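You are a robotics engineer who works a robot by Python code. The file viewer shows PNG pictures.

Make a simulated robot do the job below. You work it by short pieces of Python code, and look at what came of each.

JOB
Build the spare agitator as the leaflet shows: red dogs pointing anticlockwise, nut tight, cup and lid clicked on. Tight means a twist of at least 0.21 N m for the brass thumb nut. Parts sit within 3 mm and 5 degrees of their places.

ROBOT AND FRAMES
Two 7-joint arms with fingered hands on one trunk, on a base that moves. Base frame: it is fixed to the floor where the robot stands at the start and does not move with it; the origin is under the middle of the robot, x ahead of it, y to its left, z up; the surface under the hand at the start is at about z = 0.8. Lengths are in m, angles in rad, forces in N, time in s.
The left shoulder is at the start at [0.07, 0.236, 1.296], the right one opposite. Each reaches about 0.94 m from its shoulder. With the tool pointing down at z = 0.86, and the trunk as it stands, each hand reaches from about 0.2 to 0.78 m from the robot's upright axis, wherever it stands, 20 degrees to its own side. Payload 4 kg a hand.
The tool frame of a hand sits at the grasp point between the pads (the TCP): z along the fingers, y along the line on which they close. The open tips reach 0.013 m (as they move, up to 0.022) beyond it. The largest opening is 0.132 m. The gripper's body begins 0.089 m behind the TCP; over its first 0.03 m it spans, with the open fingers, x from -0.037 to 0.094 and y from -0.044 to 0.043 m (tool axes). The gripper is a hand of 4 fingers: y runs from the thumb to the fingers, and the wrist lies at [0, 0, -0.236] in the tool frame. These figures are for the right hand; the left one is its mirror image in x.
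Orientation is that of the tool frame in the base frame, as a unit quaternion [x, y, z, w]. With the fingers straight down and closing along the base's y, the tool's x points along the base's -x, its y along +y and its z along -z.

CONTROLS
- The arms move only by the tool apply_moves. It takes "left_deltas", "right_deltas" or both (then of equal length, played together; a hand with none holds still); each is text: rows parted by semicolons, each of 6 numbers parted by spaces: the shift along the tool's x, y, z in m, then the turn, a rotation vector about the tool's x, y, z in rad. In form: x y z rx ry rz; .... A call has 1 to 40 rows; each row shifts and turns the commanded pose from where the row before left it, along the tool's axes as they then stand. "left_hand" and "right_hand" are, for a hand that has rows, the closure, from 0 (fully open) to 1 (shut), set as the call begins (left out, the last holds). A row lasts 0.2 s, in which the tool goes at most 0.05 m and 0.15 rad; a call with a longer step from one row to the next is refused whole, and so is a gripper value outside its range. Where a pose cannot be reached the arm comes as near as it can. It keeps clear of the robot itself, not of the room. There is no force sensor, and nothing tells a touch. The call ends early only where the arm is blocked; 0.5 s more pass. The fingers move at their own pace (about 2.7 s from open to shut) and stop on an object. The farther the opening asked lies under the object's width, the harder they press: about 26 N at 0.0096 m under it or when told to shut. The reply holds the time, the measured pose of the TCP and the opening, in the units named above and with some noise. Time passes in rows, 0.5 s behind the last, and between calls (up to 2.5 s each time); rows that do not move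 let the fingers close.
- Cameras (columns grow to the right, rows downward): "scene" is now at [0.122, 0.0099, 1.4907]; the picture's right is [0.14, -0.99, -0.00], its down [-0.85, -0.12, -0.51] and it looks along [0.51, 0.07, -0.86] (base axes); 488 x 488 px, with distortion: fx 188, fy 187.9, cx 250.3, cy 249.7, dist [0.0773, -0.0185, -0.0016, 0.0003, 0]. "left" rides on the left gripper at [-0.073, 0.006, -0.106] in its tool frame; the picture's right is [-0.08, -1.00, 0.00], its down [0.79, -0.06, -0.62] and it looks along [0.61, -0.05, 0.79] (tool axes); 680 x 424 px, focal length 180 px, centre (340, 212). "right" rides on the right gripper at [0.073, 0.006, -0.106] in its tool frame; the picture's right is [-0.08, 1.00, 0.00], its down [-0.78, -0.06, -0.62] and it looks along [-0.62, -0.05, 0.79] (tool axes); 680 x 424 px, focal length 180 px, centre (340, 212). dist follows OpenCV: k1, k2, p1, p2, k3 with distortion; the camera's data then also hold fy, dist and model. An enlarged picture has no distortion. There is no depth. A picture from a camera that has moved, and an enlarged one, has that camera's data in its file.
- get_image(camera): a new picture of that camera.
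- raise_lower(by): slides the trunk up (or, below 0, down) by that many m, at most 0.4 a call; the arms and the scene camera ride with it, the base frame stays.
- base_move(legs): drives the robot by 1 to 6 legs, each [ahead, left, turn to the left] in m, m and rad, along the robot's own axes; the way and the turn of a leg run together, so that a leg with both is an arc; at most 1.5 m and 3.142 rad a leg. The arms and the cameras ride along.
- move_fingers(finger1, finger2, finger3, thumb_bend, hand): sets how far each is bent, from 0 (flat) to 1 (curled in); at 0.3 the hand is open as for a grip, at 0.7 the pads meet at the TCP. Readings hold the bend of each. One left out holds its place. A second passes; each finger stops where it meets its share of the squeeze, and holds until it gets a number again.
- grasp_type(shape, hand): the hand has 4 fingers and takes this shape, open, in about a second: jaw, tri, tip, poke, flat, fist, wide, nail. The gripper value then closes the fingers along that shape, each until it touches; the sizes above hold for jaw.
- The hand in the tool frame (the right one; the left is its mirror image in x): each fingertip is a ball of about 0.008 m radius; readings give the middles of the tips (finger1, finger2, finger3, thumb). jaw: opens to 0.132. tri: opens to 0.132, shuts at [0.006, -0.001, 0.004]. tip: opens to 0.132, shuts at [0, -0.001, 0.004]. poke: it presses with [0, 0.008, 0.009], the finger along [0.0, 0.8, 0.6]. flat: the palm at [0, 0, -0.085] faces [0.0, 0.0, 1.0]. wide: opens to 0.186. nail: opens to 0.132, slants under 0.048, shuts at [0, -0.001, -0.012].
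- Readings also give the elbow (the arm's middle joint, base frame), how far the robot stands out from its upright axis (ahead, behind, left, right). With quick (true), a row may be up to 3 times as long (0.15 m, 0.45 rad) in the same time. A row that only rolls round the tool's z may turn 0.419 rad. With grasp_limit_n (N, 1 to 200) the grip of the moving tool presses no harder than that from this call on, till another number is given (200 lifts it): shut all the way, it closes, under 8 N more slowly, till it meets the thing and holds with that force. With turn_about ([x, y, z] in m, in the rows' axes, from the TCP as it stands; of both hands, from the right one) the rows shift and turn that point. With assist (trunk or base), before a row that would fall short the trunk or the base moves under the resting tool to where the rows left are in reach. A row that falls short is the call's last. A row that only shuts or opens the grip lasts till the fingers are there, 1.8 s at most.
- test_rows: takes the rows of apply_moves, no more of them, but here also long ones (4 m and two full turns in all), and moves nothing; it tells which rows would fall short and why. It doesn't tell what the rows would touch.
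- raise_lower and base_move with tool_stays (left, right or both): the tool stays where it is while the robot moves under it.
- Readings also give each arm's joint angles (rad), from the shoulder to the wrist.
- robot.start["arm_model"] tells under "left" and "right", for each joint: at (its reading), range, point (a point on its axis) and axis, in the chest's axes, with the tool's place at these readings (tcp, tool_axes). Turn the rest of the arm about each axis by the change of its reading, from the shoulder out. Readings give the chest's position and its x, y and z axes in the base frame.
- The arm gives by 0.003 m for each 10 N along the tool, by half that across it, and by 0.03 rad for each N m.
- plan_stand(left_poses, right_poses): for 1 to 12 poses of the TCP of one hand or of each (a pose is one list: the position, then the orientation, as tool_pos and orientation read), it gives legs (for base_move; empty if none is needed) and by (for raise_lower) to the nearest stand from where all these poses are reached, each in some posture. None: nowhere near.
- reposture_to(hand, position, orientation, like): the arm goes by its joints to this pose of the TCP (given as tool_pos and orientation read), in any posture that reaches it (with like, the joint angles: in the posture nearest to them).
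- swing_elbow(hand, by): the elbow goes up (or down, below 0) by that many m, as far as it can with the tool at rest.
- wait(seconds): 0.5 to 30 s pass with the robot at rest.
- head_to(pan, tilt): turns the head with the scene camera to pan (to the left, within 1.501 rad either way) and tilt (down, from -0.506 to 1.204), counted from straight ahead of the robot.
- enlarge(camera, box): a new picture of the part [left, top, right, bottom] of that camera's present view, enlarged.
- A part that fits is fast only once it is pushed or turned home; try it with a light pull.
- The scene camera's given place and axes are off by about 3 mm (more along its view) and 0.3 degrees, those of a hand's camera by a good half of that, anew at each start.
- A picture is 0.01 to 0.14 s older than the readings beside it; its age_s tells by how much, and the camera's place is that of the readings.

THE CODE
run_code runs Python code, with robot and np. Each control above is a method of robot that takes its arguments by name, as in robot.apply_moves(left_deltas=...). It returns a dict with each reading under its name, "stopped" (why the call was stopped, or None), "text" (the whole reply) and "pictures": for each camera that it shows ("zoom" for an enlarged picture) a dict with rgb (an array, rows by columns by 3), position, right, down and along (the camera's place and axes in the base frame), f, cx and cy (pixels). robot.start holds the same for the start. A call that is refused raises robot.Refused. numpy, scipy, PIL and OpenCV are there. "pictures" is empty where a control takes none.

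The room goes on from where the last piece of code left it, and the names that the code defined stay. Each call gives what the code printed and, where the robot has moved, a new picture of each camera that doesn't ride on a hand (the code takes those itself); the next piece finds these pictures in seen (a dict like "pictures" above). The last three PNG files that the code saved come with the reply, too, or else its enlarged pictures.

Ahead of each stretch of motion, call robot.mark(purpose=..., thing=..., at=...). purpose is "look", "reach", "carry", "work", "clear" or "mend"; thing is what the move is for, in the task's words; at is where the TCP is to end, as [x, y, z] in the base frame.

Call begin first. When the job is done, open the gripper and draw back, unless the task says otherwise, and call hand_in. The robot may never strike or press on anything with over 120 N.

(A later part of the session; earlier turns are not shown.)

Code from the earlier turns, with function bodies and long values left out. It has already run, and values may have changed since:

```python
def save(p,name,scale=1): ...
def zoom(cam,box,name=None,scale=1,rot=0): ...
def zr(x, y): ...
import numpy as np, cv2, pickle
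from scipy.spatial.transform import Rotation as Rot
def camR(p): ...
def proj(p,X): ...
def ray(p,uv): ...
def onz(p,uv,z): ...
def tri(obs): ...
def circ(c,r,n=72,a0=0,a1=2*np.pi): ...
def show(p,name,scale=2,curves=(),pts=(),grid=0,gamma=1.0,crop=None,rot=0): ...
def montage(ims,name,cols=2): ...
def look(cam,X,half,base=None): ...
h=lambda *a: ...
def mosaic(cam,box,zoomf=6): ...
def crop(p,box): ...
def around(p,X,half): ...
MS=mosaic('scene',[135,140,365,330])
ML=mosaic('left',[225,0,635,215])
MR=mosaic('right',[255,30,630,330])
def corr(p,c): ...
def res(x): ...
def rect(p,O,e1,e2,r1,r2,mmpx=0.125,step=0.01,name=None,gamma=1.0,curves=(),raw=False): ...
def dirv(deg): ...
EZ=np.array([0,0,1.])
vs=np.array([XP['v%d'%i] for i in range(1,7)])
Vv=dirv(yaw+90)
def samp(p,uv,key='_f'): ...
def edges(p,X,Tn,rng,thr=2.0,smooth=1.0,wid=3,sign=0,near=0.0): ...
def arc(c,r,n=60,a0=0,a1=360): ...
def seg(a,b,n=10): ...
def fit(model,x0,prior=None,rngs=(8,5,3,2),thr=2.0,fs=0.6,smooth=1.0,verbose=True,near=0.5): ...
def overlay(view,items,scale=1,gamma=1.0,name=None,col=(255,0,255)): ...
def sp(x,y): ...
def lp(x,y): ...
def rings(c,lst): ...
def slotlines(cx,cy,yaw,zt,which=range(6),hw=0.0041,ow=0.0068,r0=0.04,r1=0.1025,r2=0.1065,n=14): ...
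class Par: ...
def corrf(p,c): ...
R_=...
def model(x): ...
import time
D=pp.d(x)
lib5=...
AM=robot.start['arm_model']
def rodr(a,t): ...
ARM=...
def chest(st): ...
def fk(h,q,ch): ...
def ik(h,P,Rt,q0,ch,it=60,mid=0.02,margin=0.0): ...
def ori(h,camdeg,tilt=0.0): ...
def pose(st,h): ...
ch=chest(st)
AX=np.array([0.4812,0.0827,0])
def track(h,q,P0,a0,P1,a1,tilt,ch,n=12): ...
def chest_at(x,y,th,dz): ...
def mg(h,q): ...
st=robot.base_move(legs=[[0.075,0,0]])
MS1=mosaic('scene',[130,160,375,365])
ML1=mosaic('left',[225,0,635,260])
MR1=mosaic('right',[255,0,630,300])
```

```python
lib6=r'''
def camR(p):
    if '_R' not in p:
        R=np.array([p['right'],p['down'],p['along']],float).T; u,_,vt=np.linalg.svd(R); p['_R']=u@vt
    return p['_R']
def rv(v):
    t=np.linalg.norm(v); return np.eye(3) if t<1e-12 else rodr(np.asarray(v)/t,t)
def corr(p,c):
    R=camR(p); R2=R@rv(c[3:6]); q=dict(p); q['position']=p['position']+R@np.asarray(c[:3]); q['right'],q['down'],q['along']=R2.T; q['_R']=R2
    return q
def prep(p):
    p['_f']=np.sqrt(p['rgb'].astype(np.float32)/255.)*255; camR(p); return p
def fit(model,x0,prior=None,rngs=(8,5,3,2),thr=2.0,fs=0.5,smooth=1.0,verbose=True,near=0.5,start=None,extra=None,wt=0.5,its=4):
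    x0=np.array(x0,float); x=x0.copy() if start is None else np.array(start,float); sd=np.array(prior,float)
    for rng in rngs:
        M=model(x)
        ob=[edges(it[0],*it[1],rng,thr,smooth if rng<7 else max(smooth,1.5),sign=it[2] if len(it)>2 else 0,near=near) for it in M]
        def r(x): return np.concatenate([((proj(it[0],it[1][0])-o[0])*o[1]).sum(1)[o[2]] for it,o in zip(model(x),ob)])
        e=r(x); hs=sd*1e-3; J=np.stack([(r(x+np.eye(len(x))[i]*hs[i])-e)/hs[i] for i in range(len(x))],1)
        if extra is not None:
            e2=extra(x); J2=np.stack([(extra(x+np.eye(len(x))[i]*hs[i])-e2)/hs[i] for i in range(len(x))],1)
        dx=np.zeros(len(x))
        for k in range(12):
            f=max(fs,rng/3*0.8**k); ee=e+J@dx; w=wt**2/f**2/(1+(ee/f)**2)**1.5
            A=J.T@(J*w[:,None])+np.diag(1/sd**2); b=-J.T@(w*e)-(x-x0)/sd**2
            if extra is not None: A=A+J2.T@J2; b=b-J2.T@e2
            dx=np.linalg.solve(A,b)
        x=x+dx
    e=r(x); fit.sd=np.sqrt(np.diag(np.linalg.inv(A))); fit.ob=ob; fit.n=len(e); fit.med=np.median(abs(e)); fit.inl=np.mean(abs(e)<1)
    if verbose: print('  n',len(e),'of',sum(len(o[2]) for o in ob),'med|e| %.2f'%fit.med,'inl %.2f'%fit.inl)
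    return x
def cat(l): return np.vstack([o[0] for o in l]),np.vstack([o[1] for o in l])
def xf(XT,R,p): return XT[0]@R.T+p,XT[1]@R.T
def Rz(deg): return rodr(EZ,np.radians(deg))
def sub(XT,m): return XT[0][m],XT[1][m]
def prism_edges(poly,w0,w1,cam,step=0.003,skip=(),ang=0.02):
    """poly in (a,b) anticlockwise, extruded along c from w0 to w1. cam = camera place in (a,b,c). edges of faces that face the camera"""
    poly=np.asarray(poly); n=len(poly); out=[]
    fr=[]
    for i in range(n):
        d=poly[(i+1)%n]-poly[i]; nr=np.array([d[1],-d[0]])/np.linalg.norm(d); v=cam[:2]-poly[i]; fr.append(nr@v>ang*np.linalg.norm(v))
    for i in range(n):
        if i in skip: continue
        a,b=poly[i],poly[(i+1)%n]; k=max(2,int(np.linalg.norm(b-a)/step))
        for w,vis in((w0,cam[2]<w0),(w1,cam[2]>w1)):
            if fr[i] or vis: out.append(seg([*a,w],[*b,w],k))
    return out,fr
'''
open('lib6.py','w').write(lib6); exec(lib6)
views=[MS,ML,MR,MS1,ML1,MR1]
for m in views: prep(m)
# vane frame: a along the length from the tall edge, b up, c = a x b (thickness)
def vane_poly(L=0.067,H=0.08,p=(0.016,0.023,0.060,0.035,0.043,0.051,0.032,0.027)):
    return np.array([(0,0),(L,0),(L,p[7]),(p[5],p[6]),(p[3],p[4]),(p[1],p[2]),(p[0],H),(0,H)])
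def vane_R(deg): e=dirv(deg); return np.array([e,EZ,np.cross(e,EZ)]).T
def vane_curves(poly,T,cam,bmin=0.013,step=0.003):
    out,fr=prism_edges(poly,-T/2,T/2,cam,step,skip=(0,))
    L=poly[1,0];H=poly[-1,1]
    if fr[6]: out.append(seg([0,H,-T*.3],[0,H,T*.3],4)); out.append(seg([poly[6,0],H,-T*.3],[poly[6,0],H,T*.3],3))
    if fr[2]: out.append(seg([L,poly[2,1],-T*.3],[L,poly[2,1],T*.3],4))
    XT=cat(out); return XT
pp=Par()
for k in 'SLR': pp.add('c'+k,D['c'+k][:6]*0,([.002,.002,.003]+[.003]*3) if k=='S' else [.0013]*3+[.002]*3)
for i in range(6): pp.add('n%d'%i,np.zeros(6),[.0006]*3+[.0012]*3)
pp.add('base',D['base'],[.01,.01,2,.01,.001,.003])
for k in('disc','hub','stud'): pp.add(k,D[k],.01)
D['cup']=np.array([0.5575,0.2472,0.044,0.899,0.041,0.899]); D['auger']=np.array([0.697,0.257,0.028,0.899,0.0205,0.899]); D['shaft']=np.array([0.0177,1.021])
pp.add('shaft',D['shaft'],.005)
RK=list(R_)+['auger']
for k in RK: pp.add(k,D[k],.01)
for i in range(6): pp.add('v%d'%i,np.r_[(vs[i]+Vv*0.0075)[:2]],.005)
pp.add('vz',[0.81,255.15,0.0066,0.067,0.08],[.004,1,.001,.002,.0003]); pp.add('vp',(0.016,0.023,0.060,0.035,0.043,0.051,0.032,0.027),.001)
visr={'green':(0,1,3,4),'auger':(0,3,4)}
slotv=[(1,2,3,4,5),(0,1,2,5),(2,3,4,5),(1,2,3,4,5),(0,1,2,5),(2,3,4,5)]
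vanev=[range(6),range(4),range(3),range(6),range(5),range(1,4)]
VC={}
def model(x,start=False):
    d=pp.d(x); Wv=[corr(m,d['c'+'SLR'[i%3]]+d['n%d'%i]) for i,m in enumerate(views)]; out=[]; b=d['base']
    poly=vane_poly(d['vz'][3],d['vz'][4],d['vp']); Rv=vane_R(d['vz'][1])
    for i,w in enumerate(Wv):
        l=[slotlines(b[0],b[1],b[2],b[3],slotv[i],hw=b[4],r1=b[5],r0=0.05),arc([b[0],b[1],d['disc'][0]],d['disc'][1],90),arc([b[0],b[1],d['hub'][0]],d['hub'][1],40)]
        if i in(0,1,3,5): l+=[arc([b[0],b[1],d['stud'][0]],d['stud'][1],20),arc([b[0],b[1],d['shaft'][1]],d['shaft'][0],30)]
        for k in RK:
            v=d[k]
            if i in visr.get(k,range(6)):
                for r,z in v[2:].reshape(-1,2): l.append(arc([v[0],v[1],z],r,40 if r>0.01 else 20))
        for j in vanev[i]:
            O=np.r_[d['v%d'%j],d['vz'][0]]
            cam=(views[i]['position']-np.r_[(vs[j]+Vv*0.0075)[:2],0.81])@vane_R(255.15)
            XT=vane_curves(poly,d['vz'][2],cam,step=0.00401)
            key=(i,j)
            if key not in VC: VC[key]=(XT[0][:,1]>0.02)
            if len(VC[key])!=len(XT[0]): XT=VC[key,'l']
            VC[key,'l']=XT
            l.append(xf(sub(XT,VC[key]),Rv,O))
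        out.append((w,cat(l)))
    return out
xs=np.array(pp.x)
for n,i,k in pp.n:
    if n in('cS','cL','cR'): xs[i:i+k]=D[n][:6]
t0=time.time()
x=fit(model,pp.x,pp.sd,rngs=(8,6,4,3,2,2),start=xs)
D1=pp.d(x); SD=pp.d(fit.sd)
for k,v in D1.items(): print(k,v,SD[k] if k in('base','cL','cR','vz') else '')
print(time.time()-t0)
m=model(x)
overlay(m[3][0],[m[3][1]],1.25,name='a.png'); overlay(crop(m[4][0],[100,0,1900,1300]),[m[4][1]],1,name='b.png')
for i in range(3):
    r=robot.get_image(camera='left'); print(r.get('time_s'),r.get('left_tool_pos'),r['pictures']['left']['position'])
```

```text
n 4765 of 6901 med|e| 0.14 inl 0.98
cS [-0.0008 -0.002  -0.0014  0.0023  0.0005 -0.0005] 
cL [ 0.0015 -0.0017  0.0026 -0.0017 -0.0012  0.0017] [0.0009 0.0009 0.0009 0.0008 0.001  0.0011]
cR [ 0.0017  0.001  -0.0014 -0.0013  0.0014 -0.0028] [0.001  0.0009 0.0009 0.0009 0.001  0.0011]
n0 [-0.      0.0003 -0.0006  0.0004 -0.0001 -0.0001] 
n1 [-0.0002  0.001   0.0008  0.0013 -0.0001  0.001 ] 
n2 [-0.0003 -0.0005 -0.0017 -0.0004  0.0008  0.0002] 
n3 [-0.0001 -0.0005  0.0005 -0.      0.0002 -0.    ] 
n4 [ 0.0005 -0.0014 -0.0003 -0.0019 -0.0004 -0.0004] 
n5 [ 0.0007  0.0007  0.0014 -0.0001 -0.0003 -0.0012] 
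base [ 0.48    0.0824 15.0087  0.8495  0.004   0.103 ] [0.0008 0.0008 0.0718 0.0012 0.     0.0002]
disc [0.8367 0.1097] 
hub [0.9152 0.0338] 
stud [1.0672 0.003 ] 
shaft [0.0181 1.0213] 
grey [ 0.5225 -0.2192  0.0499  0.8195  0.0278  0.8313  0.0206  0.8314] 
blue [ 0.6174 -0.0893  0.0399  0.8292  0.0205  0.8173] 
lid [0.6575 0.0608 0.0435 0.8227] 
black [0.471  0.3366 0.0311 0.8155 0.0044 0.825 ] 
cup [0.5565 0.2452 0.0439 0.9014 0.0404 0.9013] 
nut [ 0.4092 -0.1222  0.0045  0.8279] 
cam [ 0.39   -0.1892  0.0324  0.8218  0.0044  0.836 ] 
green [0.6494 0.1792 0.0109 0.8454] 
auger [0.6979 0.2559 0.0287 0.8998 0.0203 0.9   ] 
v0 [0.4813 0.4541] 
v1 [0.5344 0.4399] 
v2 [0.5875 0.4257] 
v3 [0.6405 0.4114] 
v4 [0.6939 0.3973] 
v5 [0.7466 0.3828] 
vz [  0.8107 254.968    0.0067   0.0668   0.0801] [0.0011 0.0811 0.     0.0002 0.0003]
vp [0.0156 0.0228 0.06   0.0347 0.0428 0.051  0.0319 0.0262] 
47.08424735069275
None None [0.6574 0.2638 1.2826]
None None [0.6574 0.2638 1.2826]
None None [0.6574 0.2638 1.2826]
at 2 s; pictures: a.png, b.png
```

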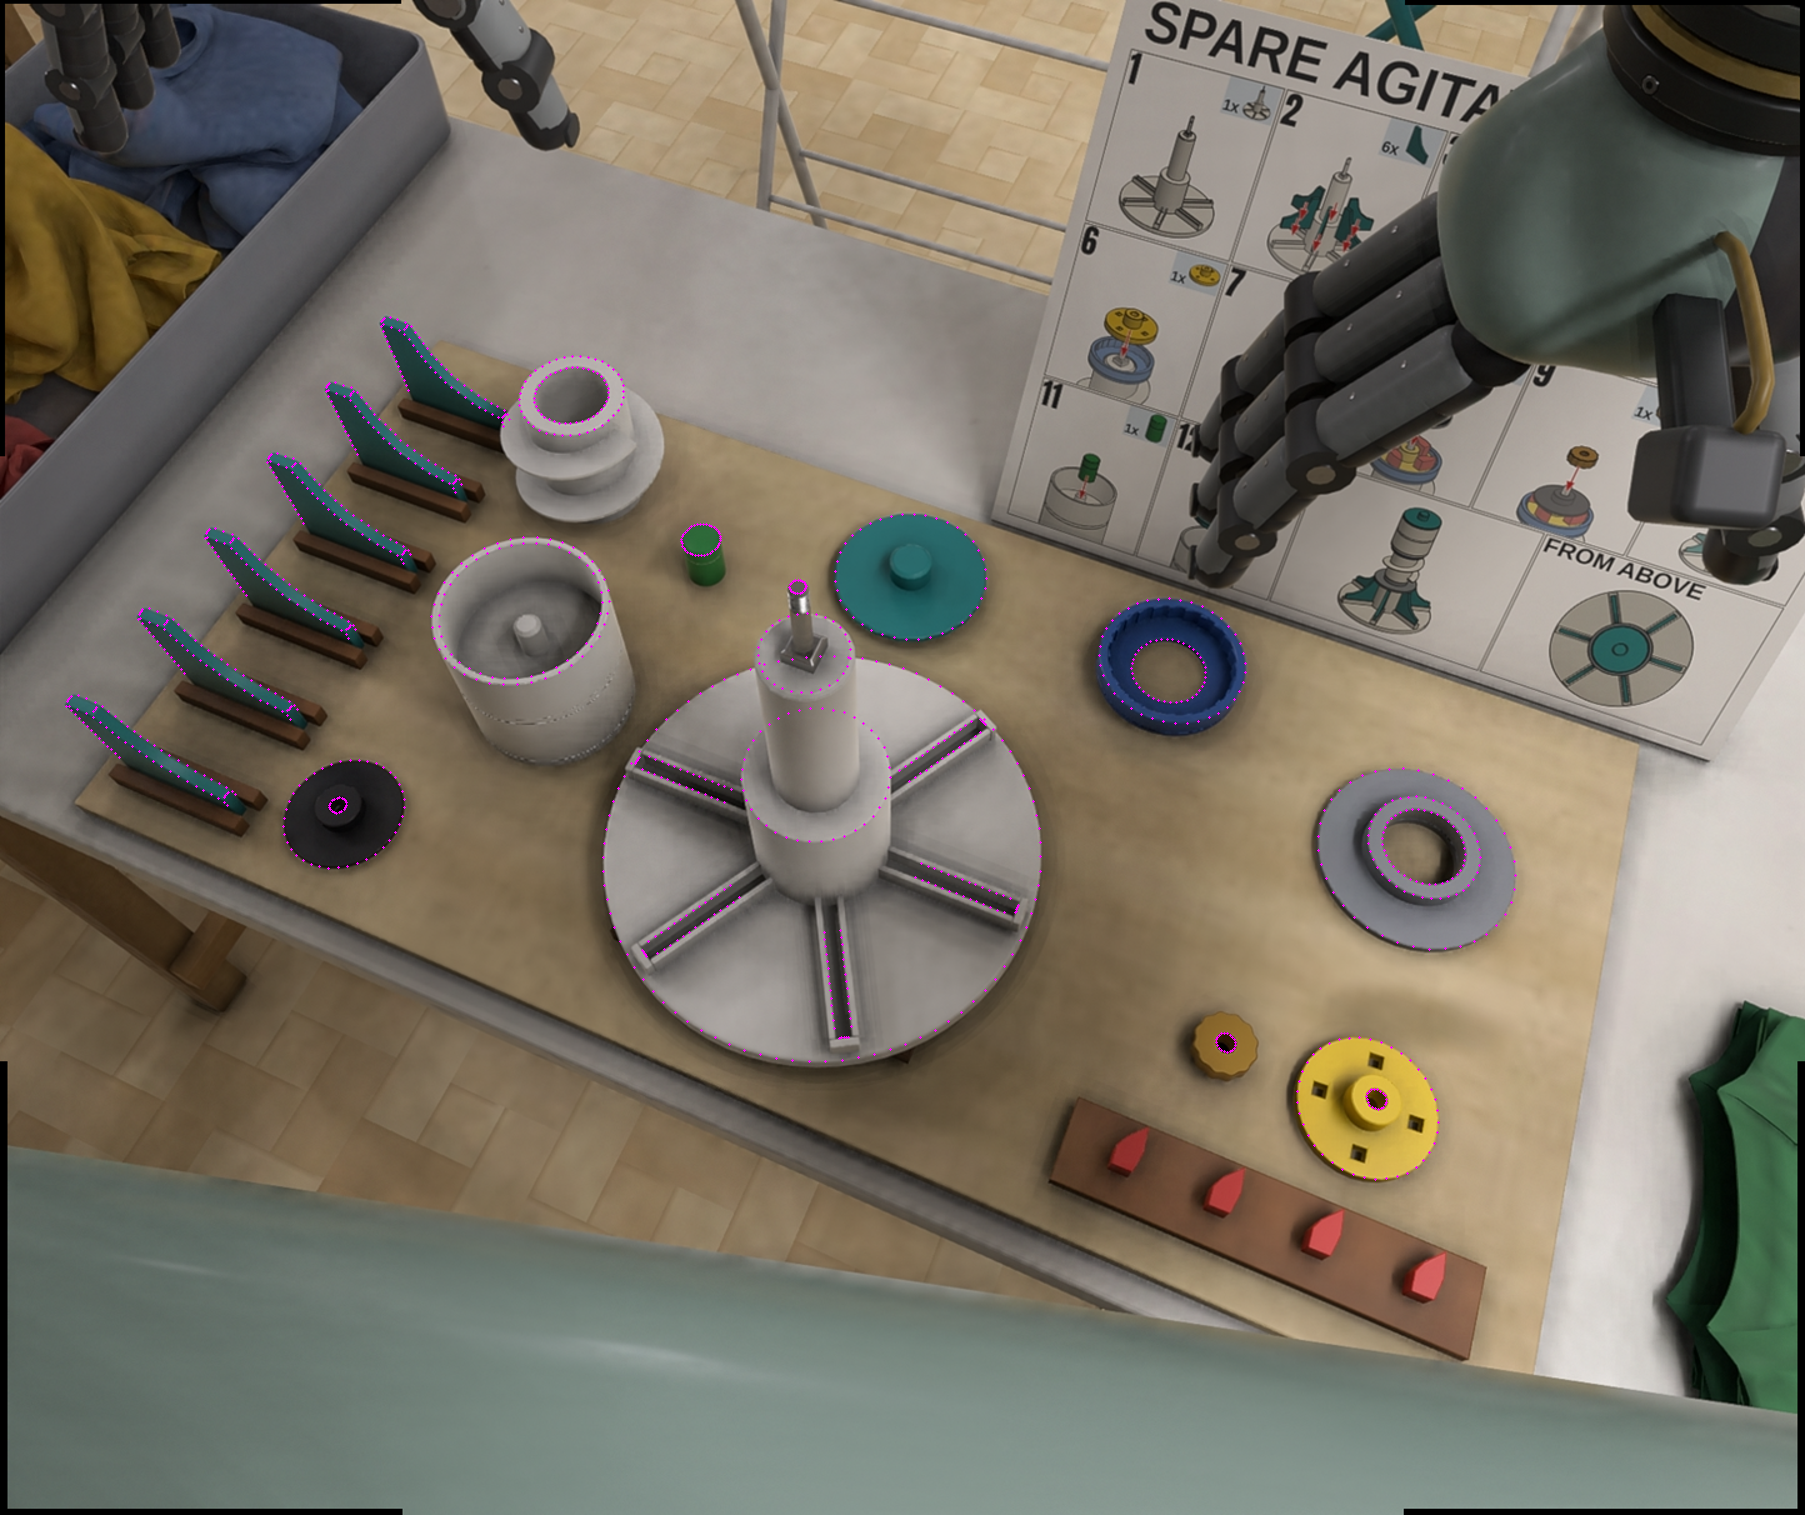

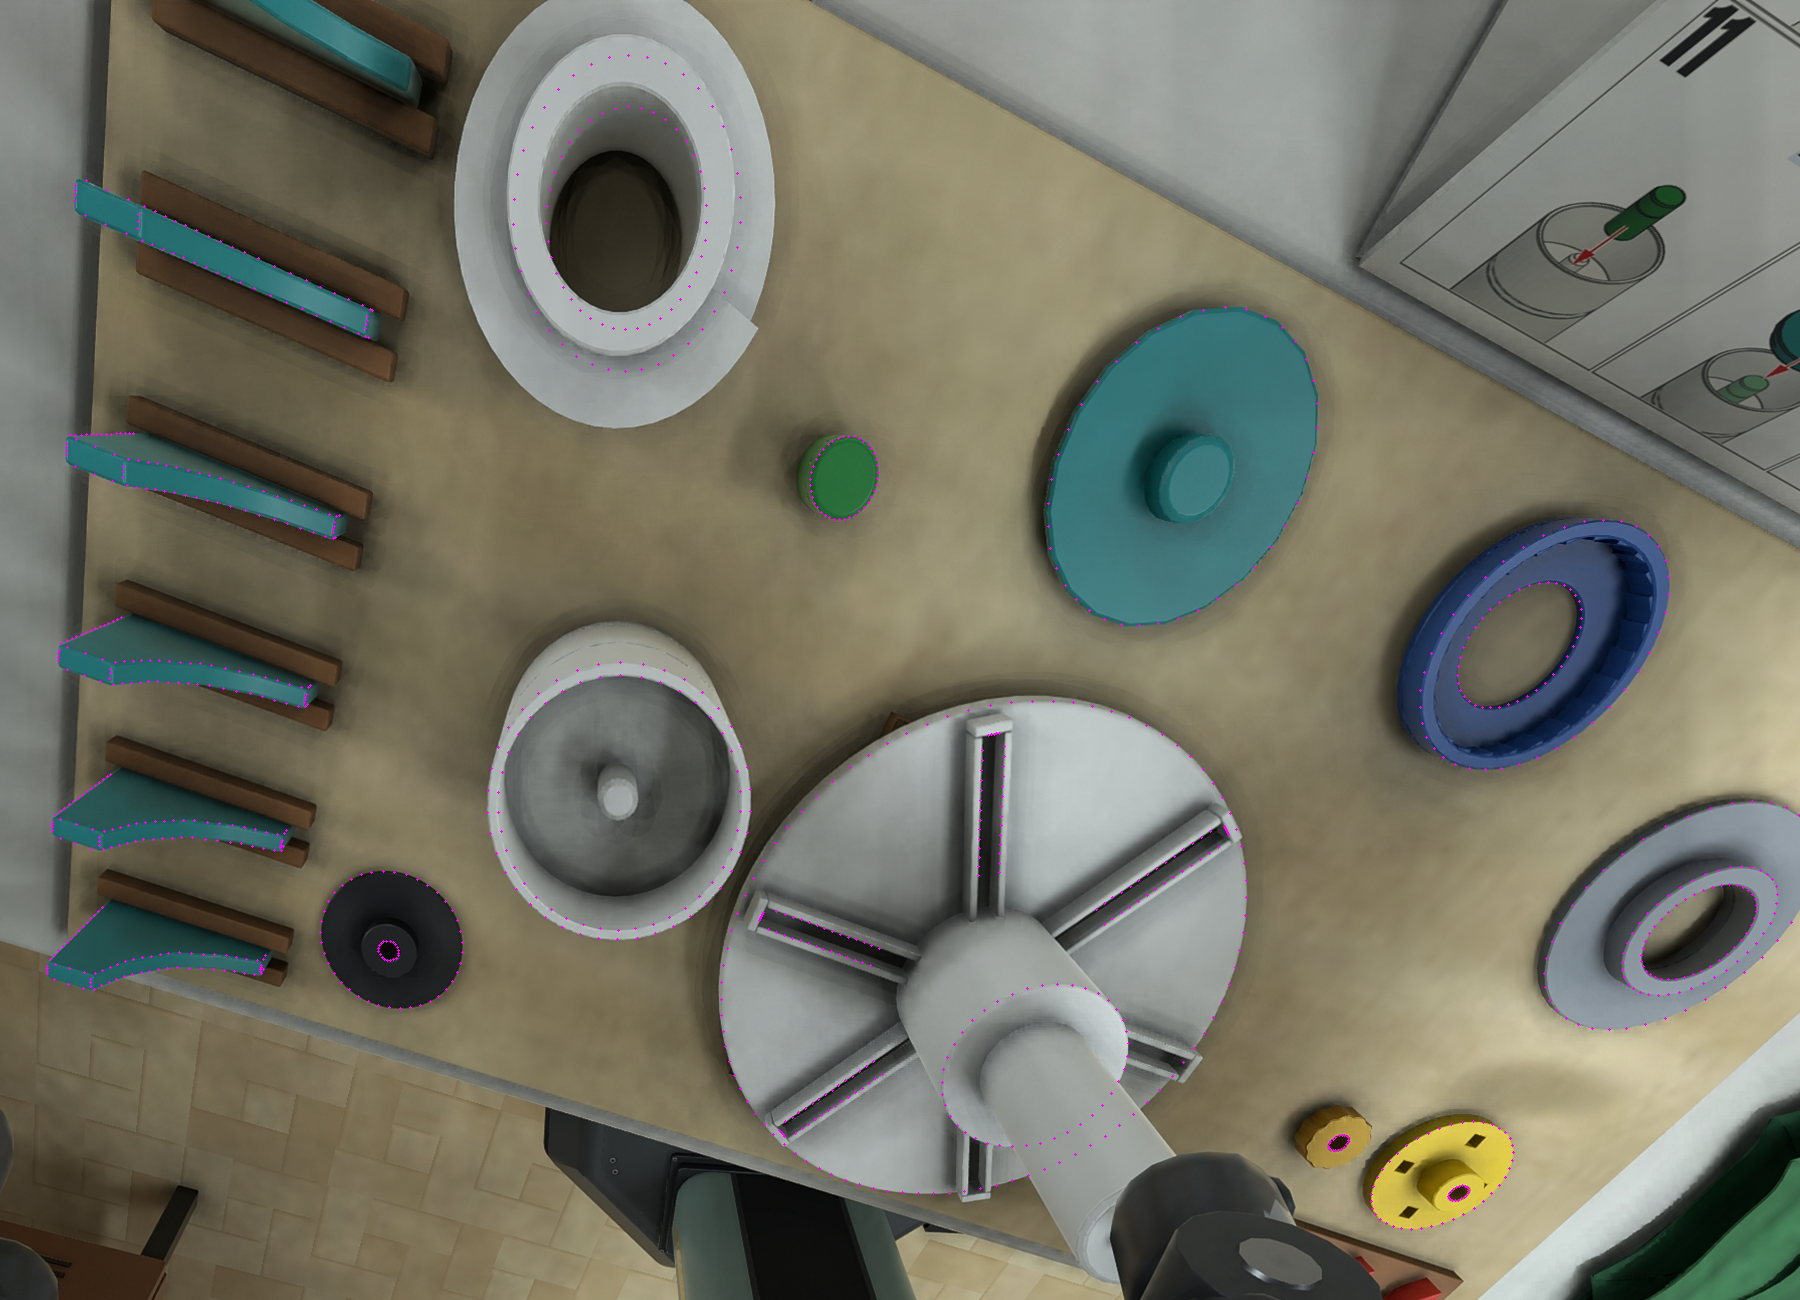

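```python
lib7=r'''
CMD={}; PAR={}; LOG=[]
def fmt(rows): return '; '.join(' '.join('%.6f'%v for v in r) for r in rows)
def torows(P,R,poses):
    rows=[]
    for p,r in poses:
        rows.append(np.r_[R.T@(p-P),Rot.from_matrix(R.T@r).as_rotvec()]); P,R=p,r
    return np.array(rows)
def rounded(pts,rad=0.04,n=12):
    pts=[np.array(p,float) for p in pts]; out=[pts[0]]
    for i in range(1,len(pts)-1):
        a,b,c=pts[i-1],pts[i],pts[i+1]; la=np.linalg.norm((a-b)[:3]); lc=np.linalg.norm((c-b)[:3])
        fa=min(rad/max(la,1e-9),0.5 if i>1 else 0.9); fc=min(rad/max(lc,1e-9),0.5 if i<len(pts)-2 else 0.9)
        p0=b+(a-b)*fa; p1=b+(c-b)*fc
        for t in np.linspace(0,1,n): out.append((1-t)**2*p0+2*t*(1-t)*b+t*t*p1)
    out.append(pts[-1]); return np.array(out)
def plan(h,wps,v=0.04,w=0.14,rad=0.04,ease=2.0,n=None):
    """wps: list of (x,y,z,camdeg,tilt[,rx,ry,rz small extra turn in base axes]) after the present one"""
    full=lambda a:np.r_[a,np.zeros(8-len(a))]
    pts=rounded([full(PAR[h])]+[full(a) for a in wps],rad)
    d=np.diff(pts,axis=0); cost=np.maximum(np.linalg.norm(d[:,:3],axis=1)/v,np.sqrt(np.radians(d[:,3])**2+np.radians(d[:,4])**2+(d[:,5:]**2).sum(1))/w)
    S=np.r_[0,np.cumsum(cost)]; tot=S[-1]
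    if n is None: n=max(1,int(np.ceil(tot+ease*min(1,tot/2))))
    k=np.arange(n)+0.5; sp_=np.minimum(1,np.minimum(k,n-k)/max(ease,1e-6)) if ease else np.ones(n)
    s=np.cumsum(sp_)/sp_.sum()*tot
    Q=np.stack([np.interp(s,S,pts[:,i]) for i in range(8)],1)
    return Q
def q2pose(h,q): return np.array(q[:3]),rv(np.array(q[5:8]) if len(q)>5 else np.zeros(3))@ori(h,q[3],q[4])
def rows_of(h,Q): return torows(*CMD[h],[q2pose(h,q) for q in Q])
def test(h,Q):
    R=rows_of(h,Q)
    if len(R)>40:
        idx=np.unique(np.linspace(0,len(Q)-1,40).round().astype(int)); R=rows_of(h,Q[idx])
    return robot.test_rows(**{h+'_deltas':fmt(R)})['text']
def run(left=None,right=None,lh=None,rh=None,quiet=False,**kw):
    global st
    Qs={h:np.array(Q) for h,Q in(('left',left),('right',right)) if Q is not None}
    n=max(len(Q) for Q in Qs.values())
    for h in Qs: Qs[h]=np.vstack([Qs[h]]+[Qs[h][-1:]]*(n-len(Qs[h])))
    nch=int(np.ceil(n/40)); cuts=np.linspace(0,n,nch+1).round().astype(int)
    for a,b in zip(cuts[:-1],cuts[1:]):
        args=dict(kw)
        for h,Q in Qs.items(): args[h+'_deltas']=fmt(rows_of(h,Q[a:b]))
        if a==0:
            if lh is not None: args['left_hand']=float(lh)
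            if rh is not None: args['right_hand']=float(rh)
        st=robot.apply_moves(**args)
        for h,Q in Qs.items(): CMD[h]=q2pose(h,Q[b-1]); PAR[h]=Q[b-1].copy()
        LOG.append((dict(CMD),{k:v for k,v in st.items() if k not in('pictures',)}))
        if st['stopped']:
            print('STOPPED',st['stopped']); print(st['text']); break
    if not quiet:
        for h in Qs: rep(h)
    return st
def rep(h):
    p,R=pose(st,h); P,Rc=CMD[h]
    print(h,'t',st['time_s'],'pos',p,'err mm',((p-P)*1000).round(1),'mrad',(Rot.from_matrix(R@Rc.T).as_rotvec()*1000).round(1),'grip',st[h+'_grip_width'],'q',np.round(st[h+'_joint angles'],2),'chest z',st['chest position'][2])
def here(h,d=(0,0,0),dyaw=0):
    q=np.r_[PAR[h],np.zeros(8-len(PAR[h]))]; q[:3]+=d; q[3]+=dyaw; return q
def hold(h,n=1): return np.array([here(h)]*n)
'''
open('lib7.py','w').write(lib7); exec(lib7)
PAR['left']=np.array([0.584,0.2576,1.177,0,0,0,0,0]); PAR['right']=np.array([0.4665,-0.1257,1.162,180,0,0,0,0])
for h_ in PAR: CMD[h_]=q2pose(h_,PAR[h_]); rep(h_)
AX=np.r_[D1['base'][:2],0]; ZB=D1['vz'][0]
VO=[np.r_[D1['v%d'%i],ZB] for i in range(6)]
TILT=10; GS,GH=0.031,0.037
def vane_grasp(i): return VO[i]+dirv(255)*GS+EZ*GH
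g=vane_grasp(5); print(g)
QL=plan('left',[[*(g+[0,0,0.14]),255,TILT],[*(g+[0,0,0.06]),255,TILT]]); print(len(QL))
print(test('left',np.vstack([QL,[np.r_[g,255,TILT,0,0,0]]])))
QR=plan('right',[[0.5225,-0.25,0.96,275,35]]); print(len(QR)); print(test('right',np.vstack([QR,[[0.5225,-0.219,0.832,275,35,0,0,0]]])))
```

```text
left t 1.7 pos [0.5847 0.2566 1.1766] err mm [ 0.7 -1.  -0.4] mrad [0. 2. 0.] grip 0.1319 q [ 2.38  0.7  -2.11  1.82 -1.46  0.58 -2.17] chest z 1.295
right t 1.7 pos [ 0.4667 -0.1256  1.1623] err mm [0.2 0.1 0.3] mrad [0. 4. 0.] grip 0.1319 q [ 2.22  0.61 -1.67  2.23 -1.46  0.58  1.62] chest z 1.295
[0.7386 0.3528 0.8477]
36
every row is in reach
left fingertips at the last pose, as now bent (base frame): [[0.802, 0.312, 0.839], [0.808, 0.334, 0.843], [0.814, 0.356, 0.847], [0.663, 0.372, 0.844]]
15
every row is in reach
right fingertips at the last pose, as now bent (base frame): [[0.448, -0.242, 0.816], [0.446, -0.223, 0.829], [0.445, -0.205, 0.842], [0.595, -0.211, 0.83]]
at 2 s; pictures: scene
```

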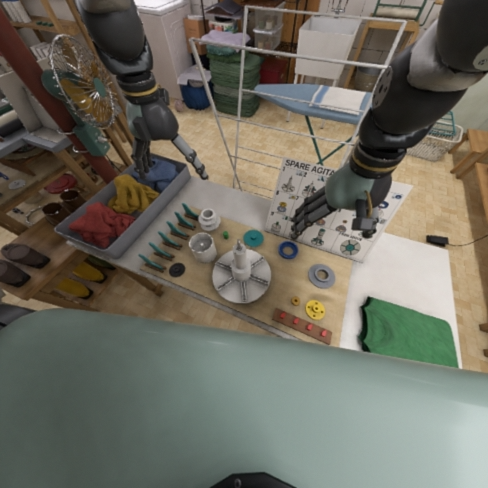

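```python
robot.mark(purpose='reach',thing='vane (far one in the rack)',at=list(g))
run(left=QL,right=QR,lh=0.78)
print(st['left_fingertips'],st['left_bend'])
A=prep(mosaic('left',[230,30,460,300])); show(A,'a.png',0.9,grid=100)
show(zoom('scene',[150,130,260,240]),'b.png',2)
show(robot.get_image(camera='right')['pictures']['right'],'c.png',2)
```

```text
left t 10.1 pos [0.7368 0.3528 0.909 ] err mm [-1.8 -0.   1.3] mrad [1.8 4.2 0.1] grip 0.0293 q [ 1.67  0.5  -2.12  1.04 -1.23  0.16  1.88] chest z 1.2962
right t 10.1 pos [ 0.52   -0.2504  0.9605] err mm [-2.5 -0.4  0.5] mrad [3.  2.5 3.9] grip 0.1319 q [ 1.78  1.24 -2.05  1.96 -0.91  0.45 -0.89] chest z 1.2962
[[-0.0232, 0.0241, 0.0046], [-0.0007, 0.0229, 0.0049], [0.0233, 0.0223, 0.0056], [0.0005, -0.0235, 0.0032]] [0.61, 0.61, 0.61, 0.61]
at 10 s; pictures: scene, a.png, b.png, c.png
```

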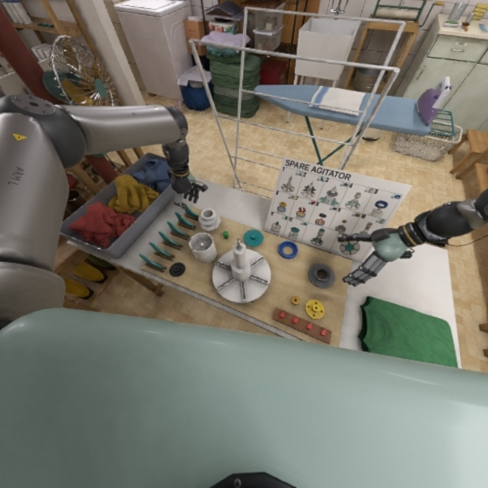

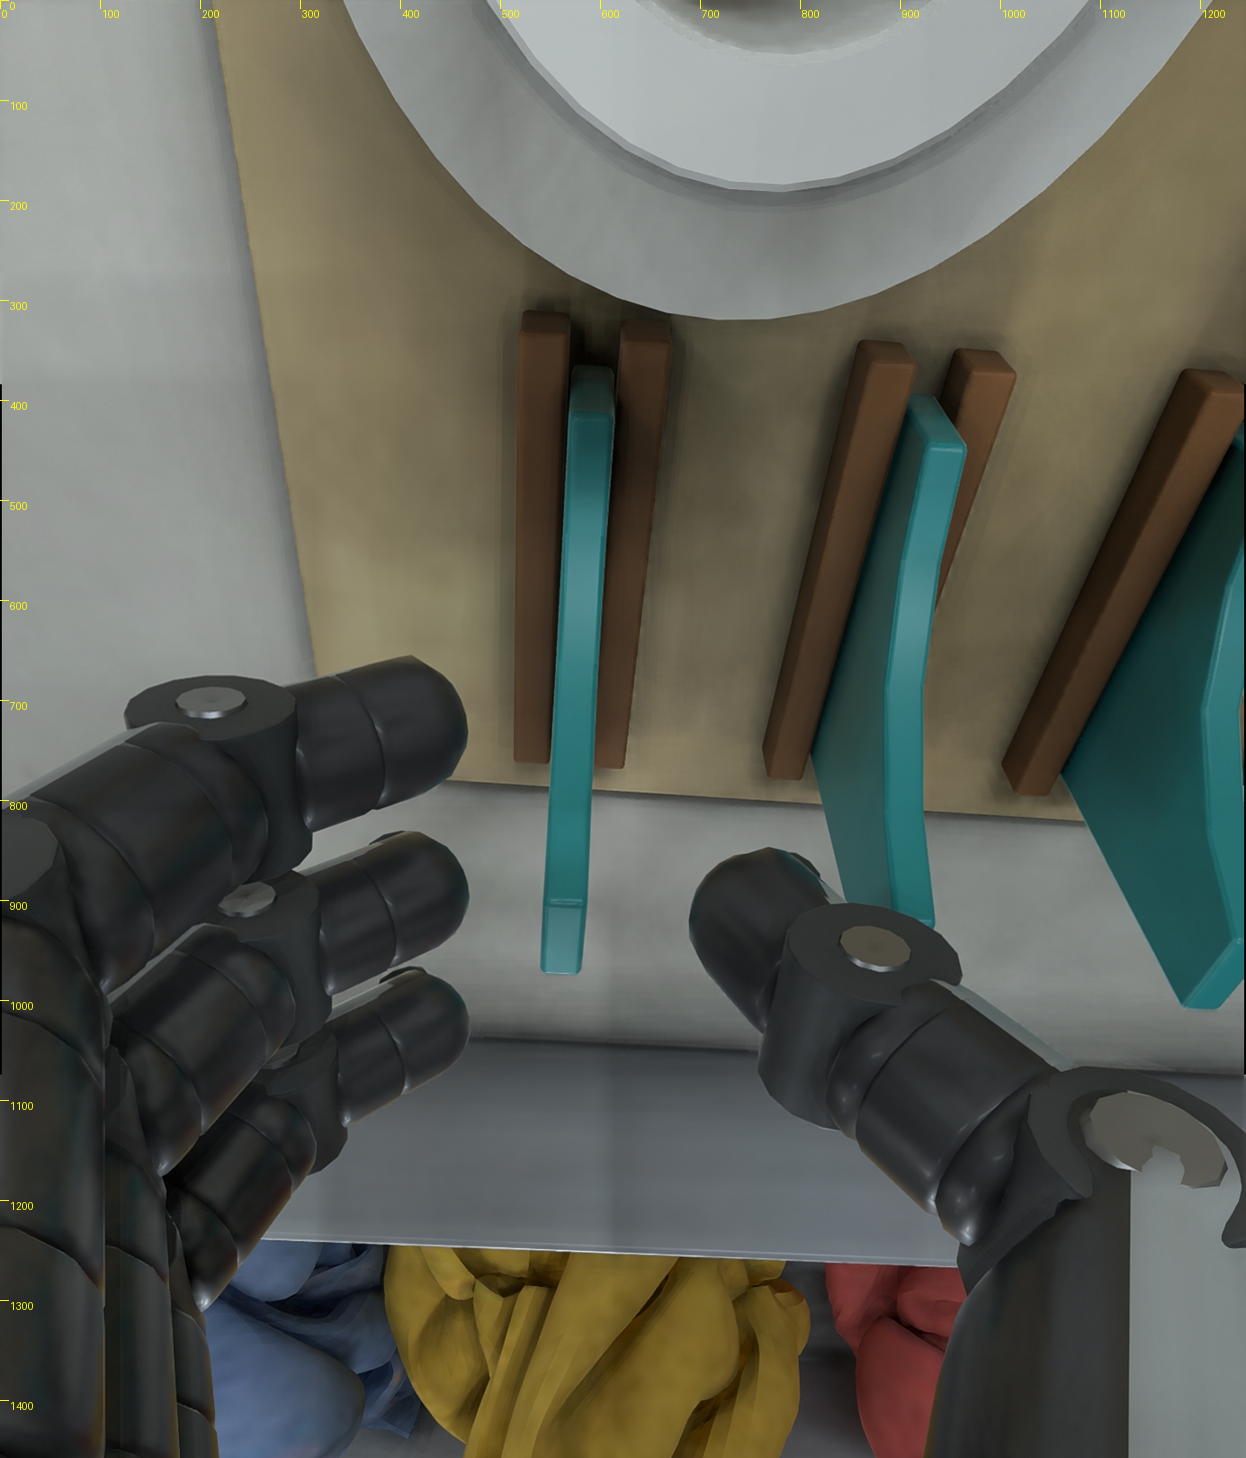

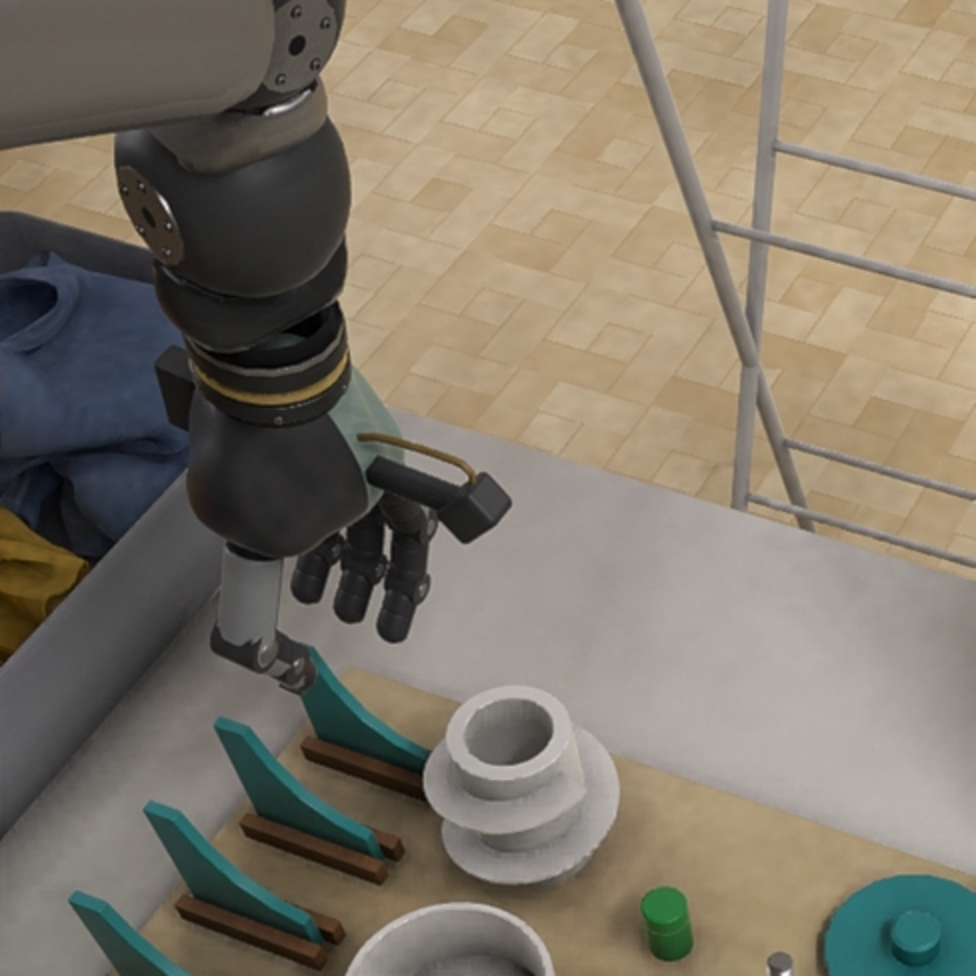

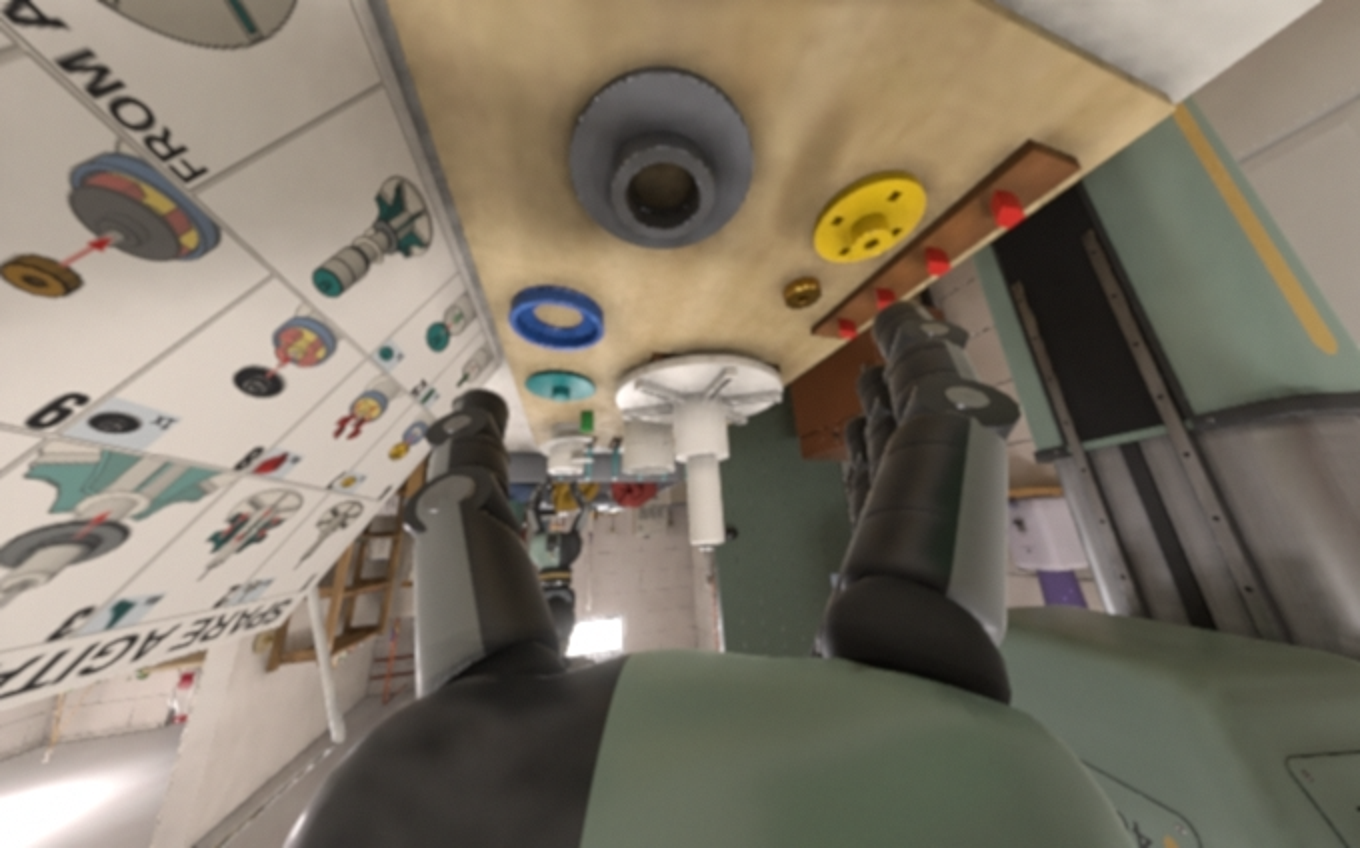

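```python
def cam_tool(h):
    pass
# nominal camera mount in the tool frame, from picture data and readings
def mount(view,st,h):
    p,R=pose(st,h); return R.T@(view['position']-p),R.T@camR(view)
ml=[mount(MLx,s,'left') for MLx,s in((ML,robot.start),(A,st))]; print(ml)
def toolview(view,h):
    """the picture with the camera given in the tool frame"""
    q=dict(view); q['position']=MOUNT[h][0].copy(); R=MOUNT[h][1]; q['right'],q['down'],q['along']=R.T; q['_R']=R; return q
def orth(R): u,_,vt=np.linalg.svd(R); return u@vt
MOUNT={'left':(np.array([-0.0734,0.0055,-0.1062]),orth(ml[0][1])),'right':(np.array([0.0734,0.0055,-0.1062]),orth(mount(MR,robot.start,'right')[1]))}
print(mount(MR,robot.start,'right'))
At=toolview(A,'left')
def onplane(p,uv,n,d):
    r=ray(p,uv); n=np.asarray(n,float); return p['position']+r*(d-n@p['position'])/(n@r)
for nm,uv,xx in(('th dist',(875,948),-0.011),('th mid',(1150,1140),-0.013),('f1 dist',(210,702),-0.034),('f1 mid',(-5,860),-0.035)):
    print(nm,onplane(At,np.array(uv)/0.9,[1,0,0],xx))
def ball(view,c,r,n=48):
    d=np.asarray(c)-view['position']; L=np.linalg.norm(d); d/=L; a=np.cross(d,[0,1,0]); a/=np.linalg.norm(a); b=np.cross(d,a)
    rr=r*np.sqrt(1-(r/L)**2); cc=np.asarray(c)-d*r*r/L; t=np.linspace(0,2*np.pi,n,endpoint=False)
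    return cc+rr*(np.cos(t)[:,None]*a+np.sin(t)[:,None]*b),-np.sin(t)[:,None]*a+np.cos(t)[:,None]*b
Ac=corr(At,D1['cL'])
ims=[overlay(crop(v,[200,650,1100,1300]),[ball(v,t,0.008) for t in st['left_fingertips']],1) for v in (At,Ac)]
montage(ims,'a.png')
R1=robot.get_image(camera='right')['pictures']['right']
show(look('right',pose(st,'left')[0]+[0,0,0.08],0.17,R1),'b.png',2,rot=180)
LF=prep(mosaic('scene',[268,155,415,270])); show(LF,'c.png',2)
```

```text
[(array([-0.0734,  0.0049, -0.1062]), array([[-0.0771,  0.7837,  0.6163],
       [-0.997 , -0.0609, -0.0474],
       [ 0.0004, -0.6181,  0.7861]])), (array([-0.0742,  0.0058, -0.1076]), array([[-0.077 ,  0.7849,  0.6148],
       [-0.997 , -0.0595, -0.0489],
       [-0.0018, -0.6168,  0.7871]]))]
(array([ 0.0738,  0.0056, -0.1062]), array([[-0.0781, -0.7843, -0.6154],
       [ 0.9969, -0.0614, -0.0483],
       [ 0.0001, -0.6173,  0.7867]]))
th dist [-0.011  -0.0311 -0.0171]
th mid [-0.013  -0.0486 -0.0469]
f1 dist [-0.034   0.04   -0.0157]
f1 mid [-0.035   0.0448 -0.0474]
at 10 s; pictures: a.png, b.png, c.png
```

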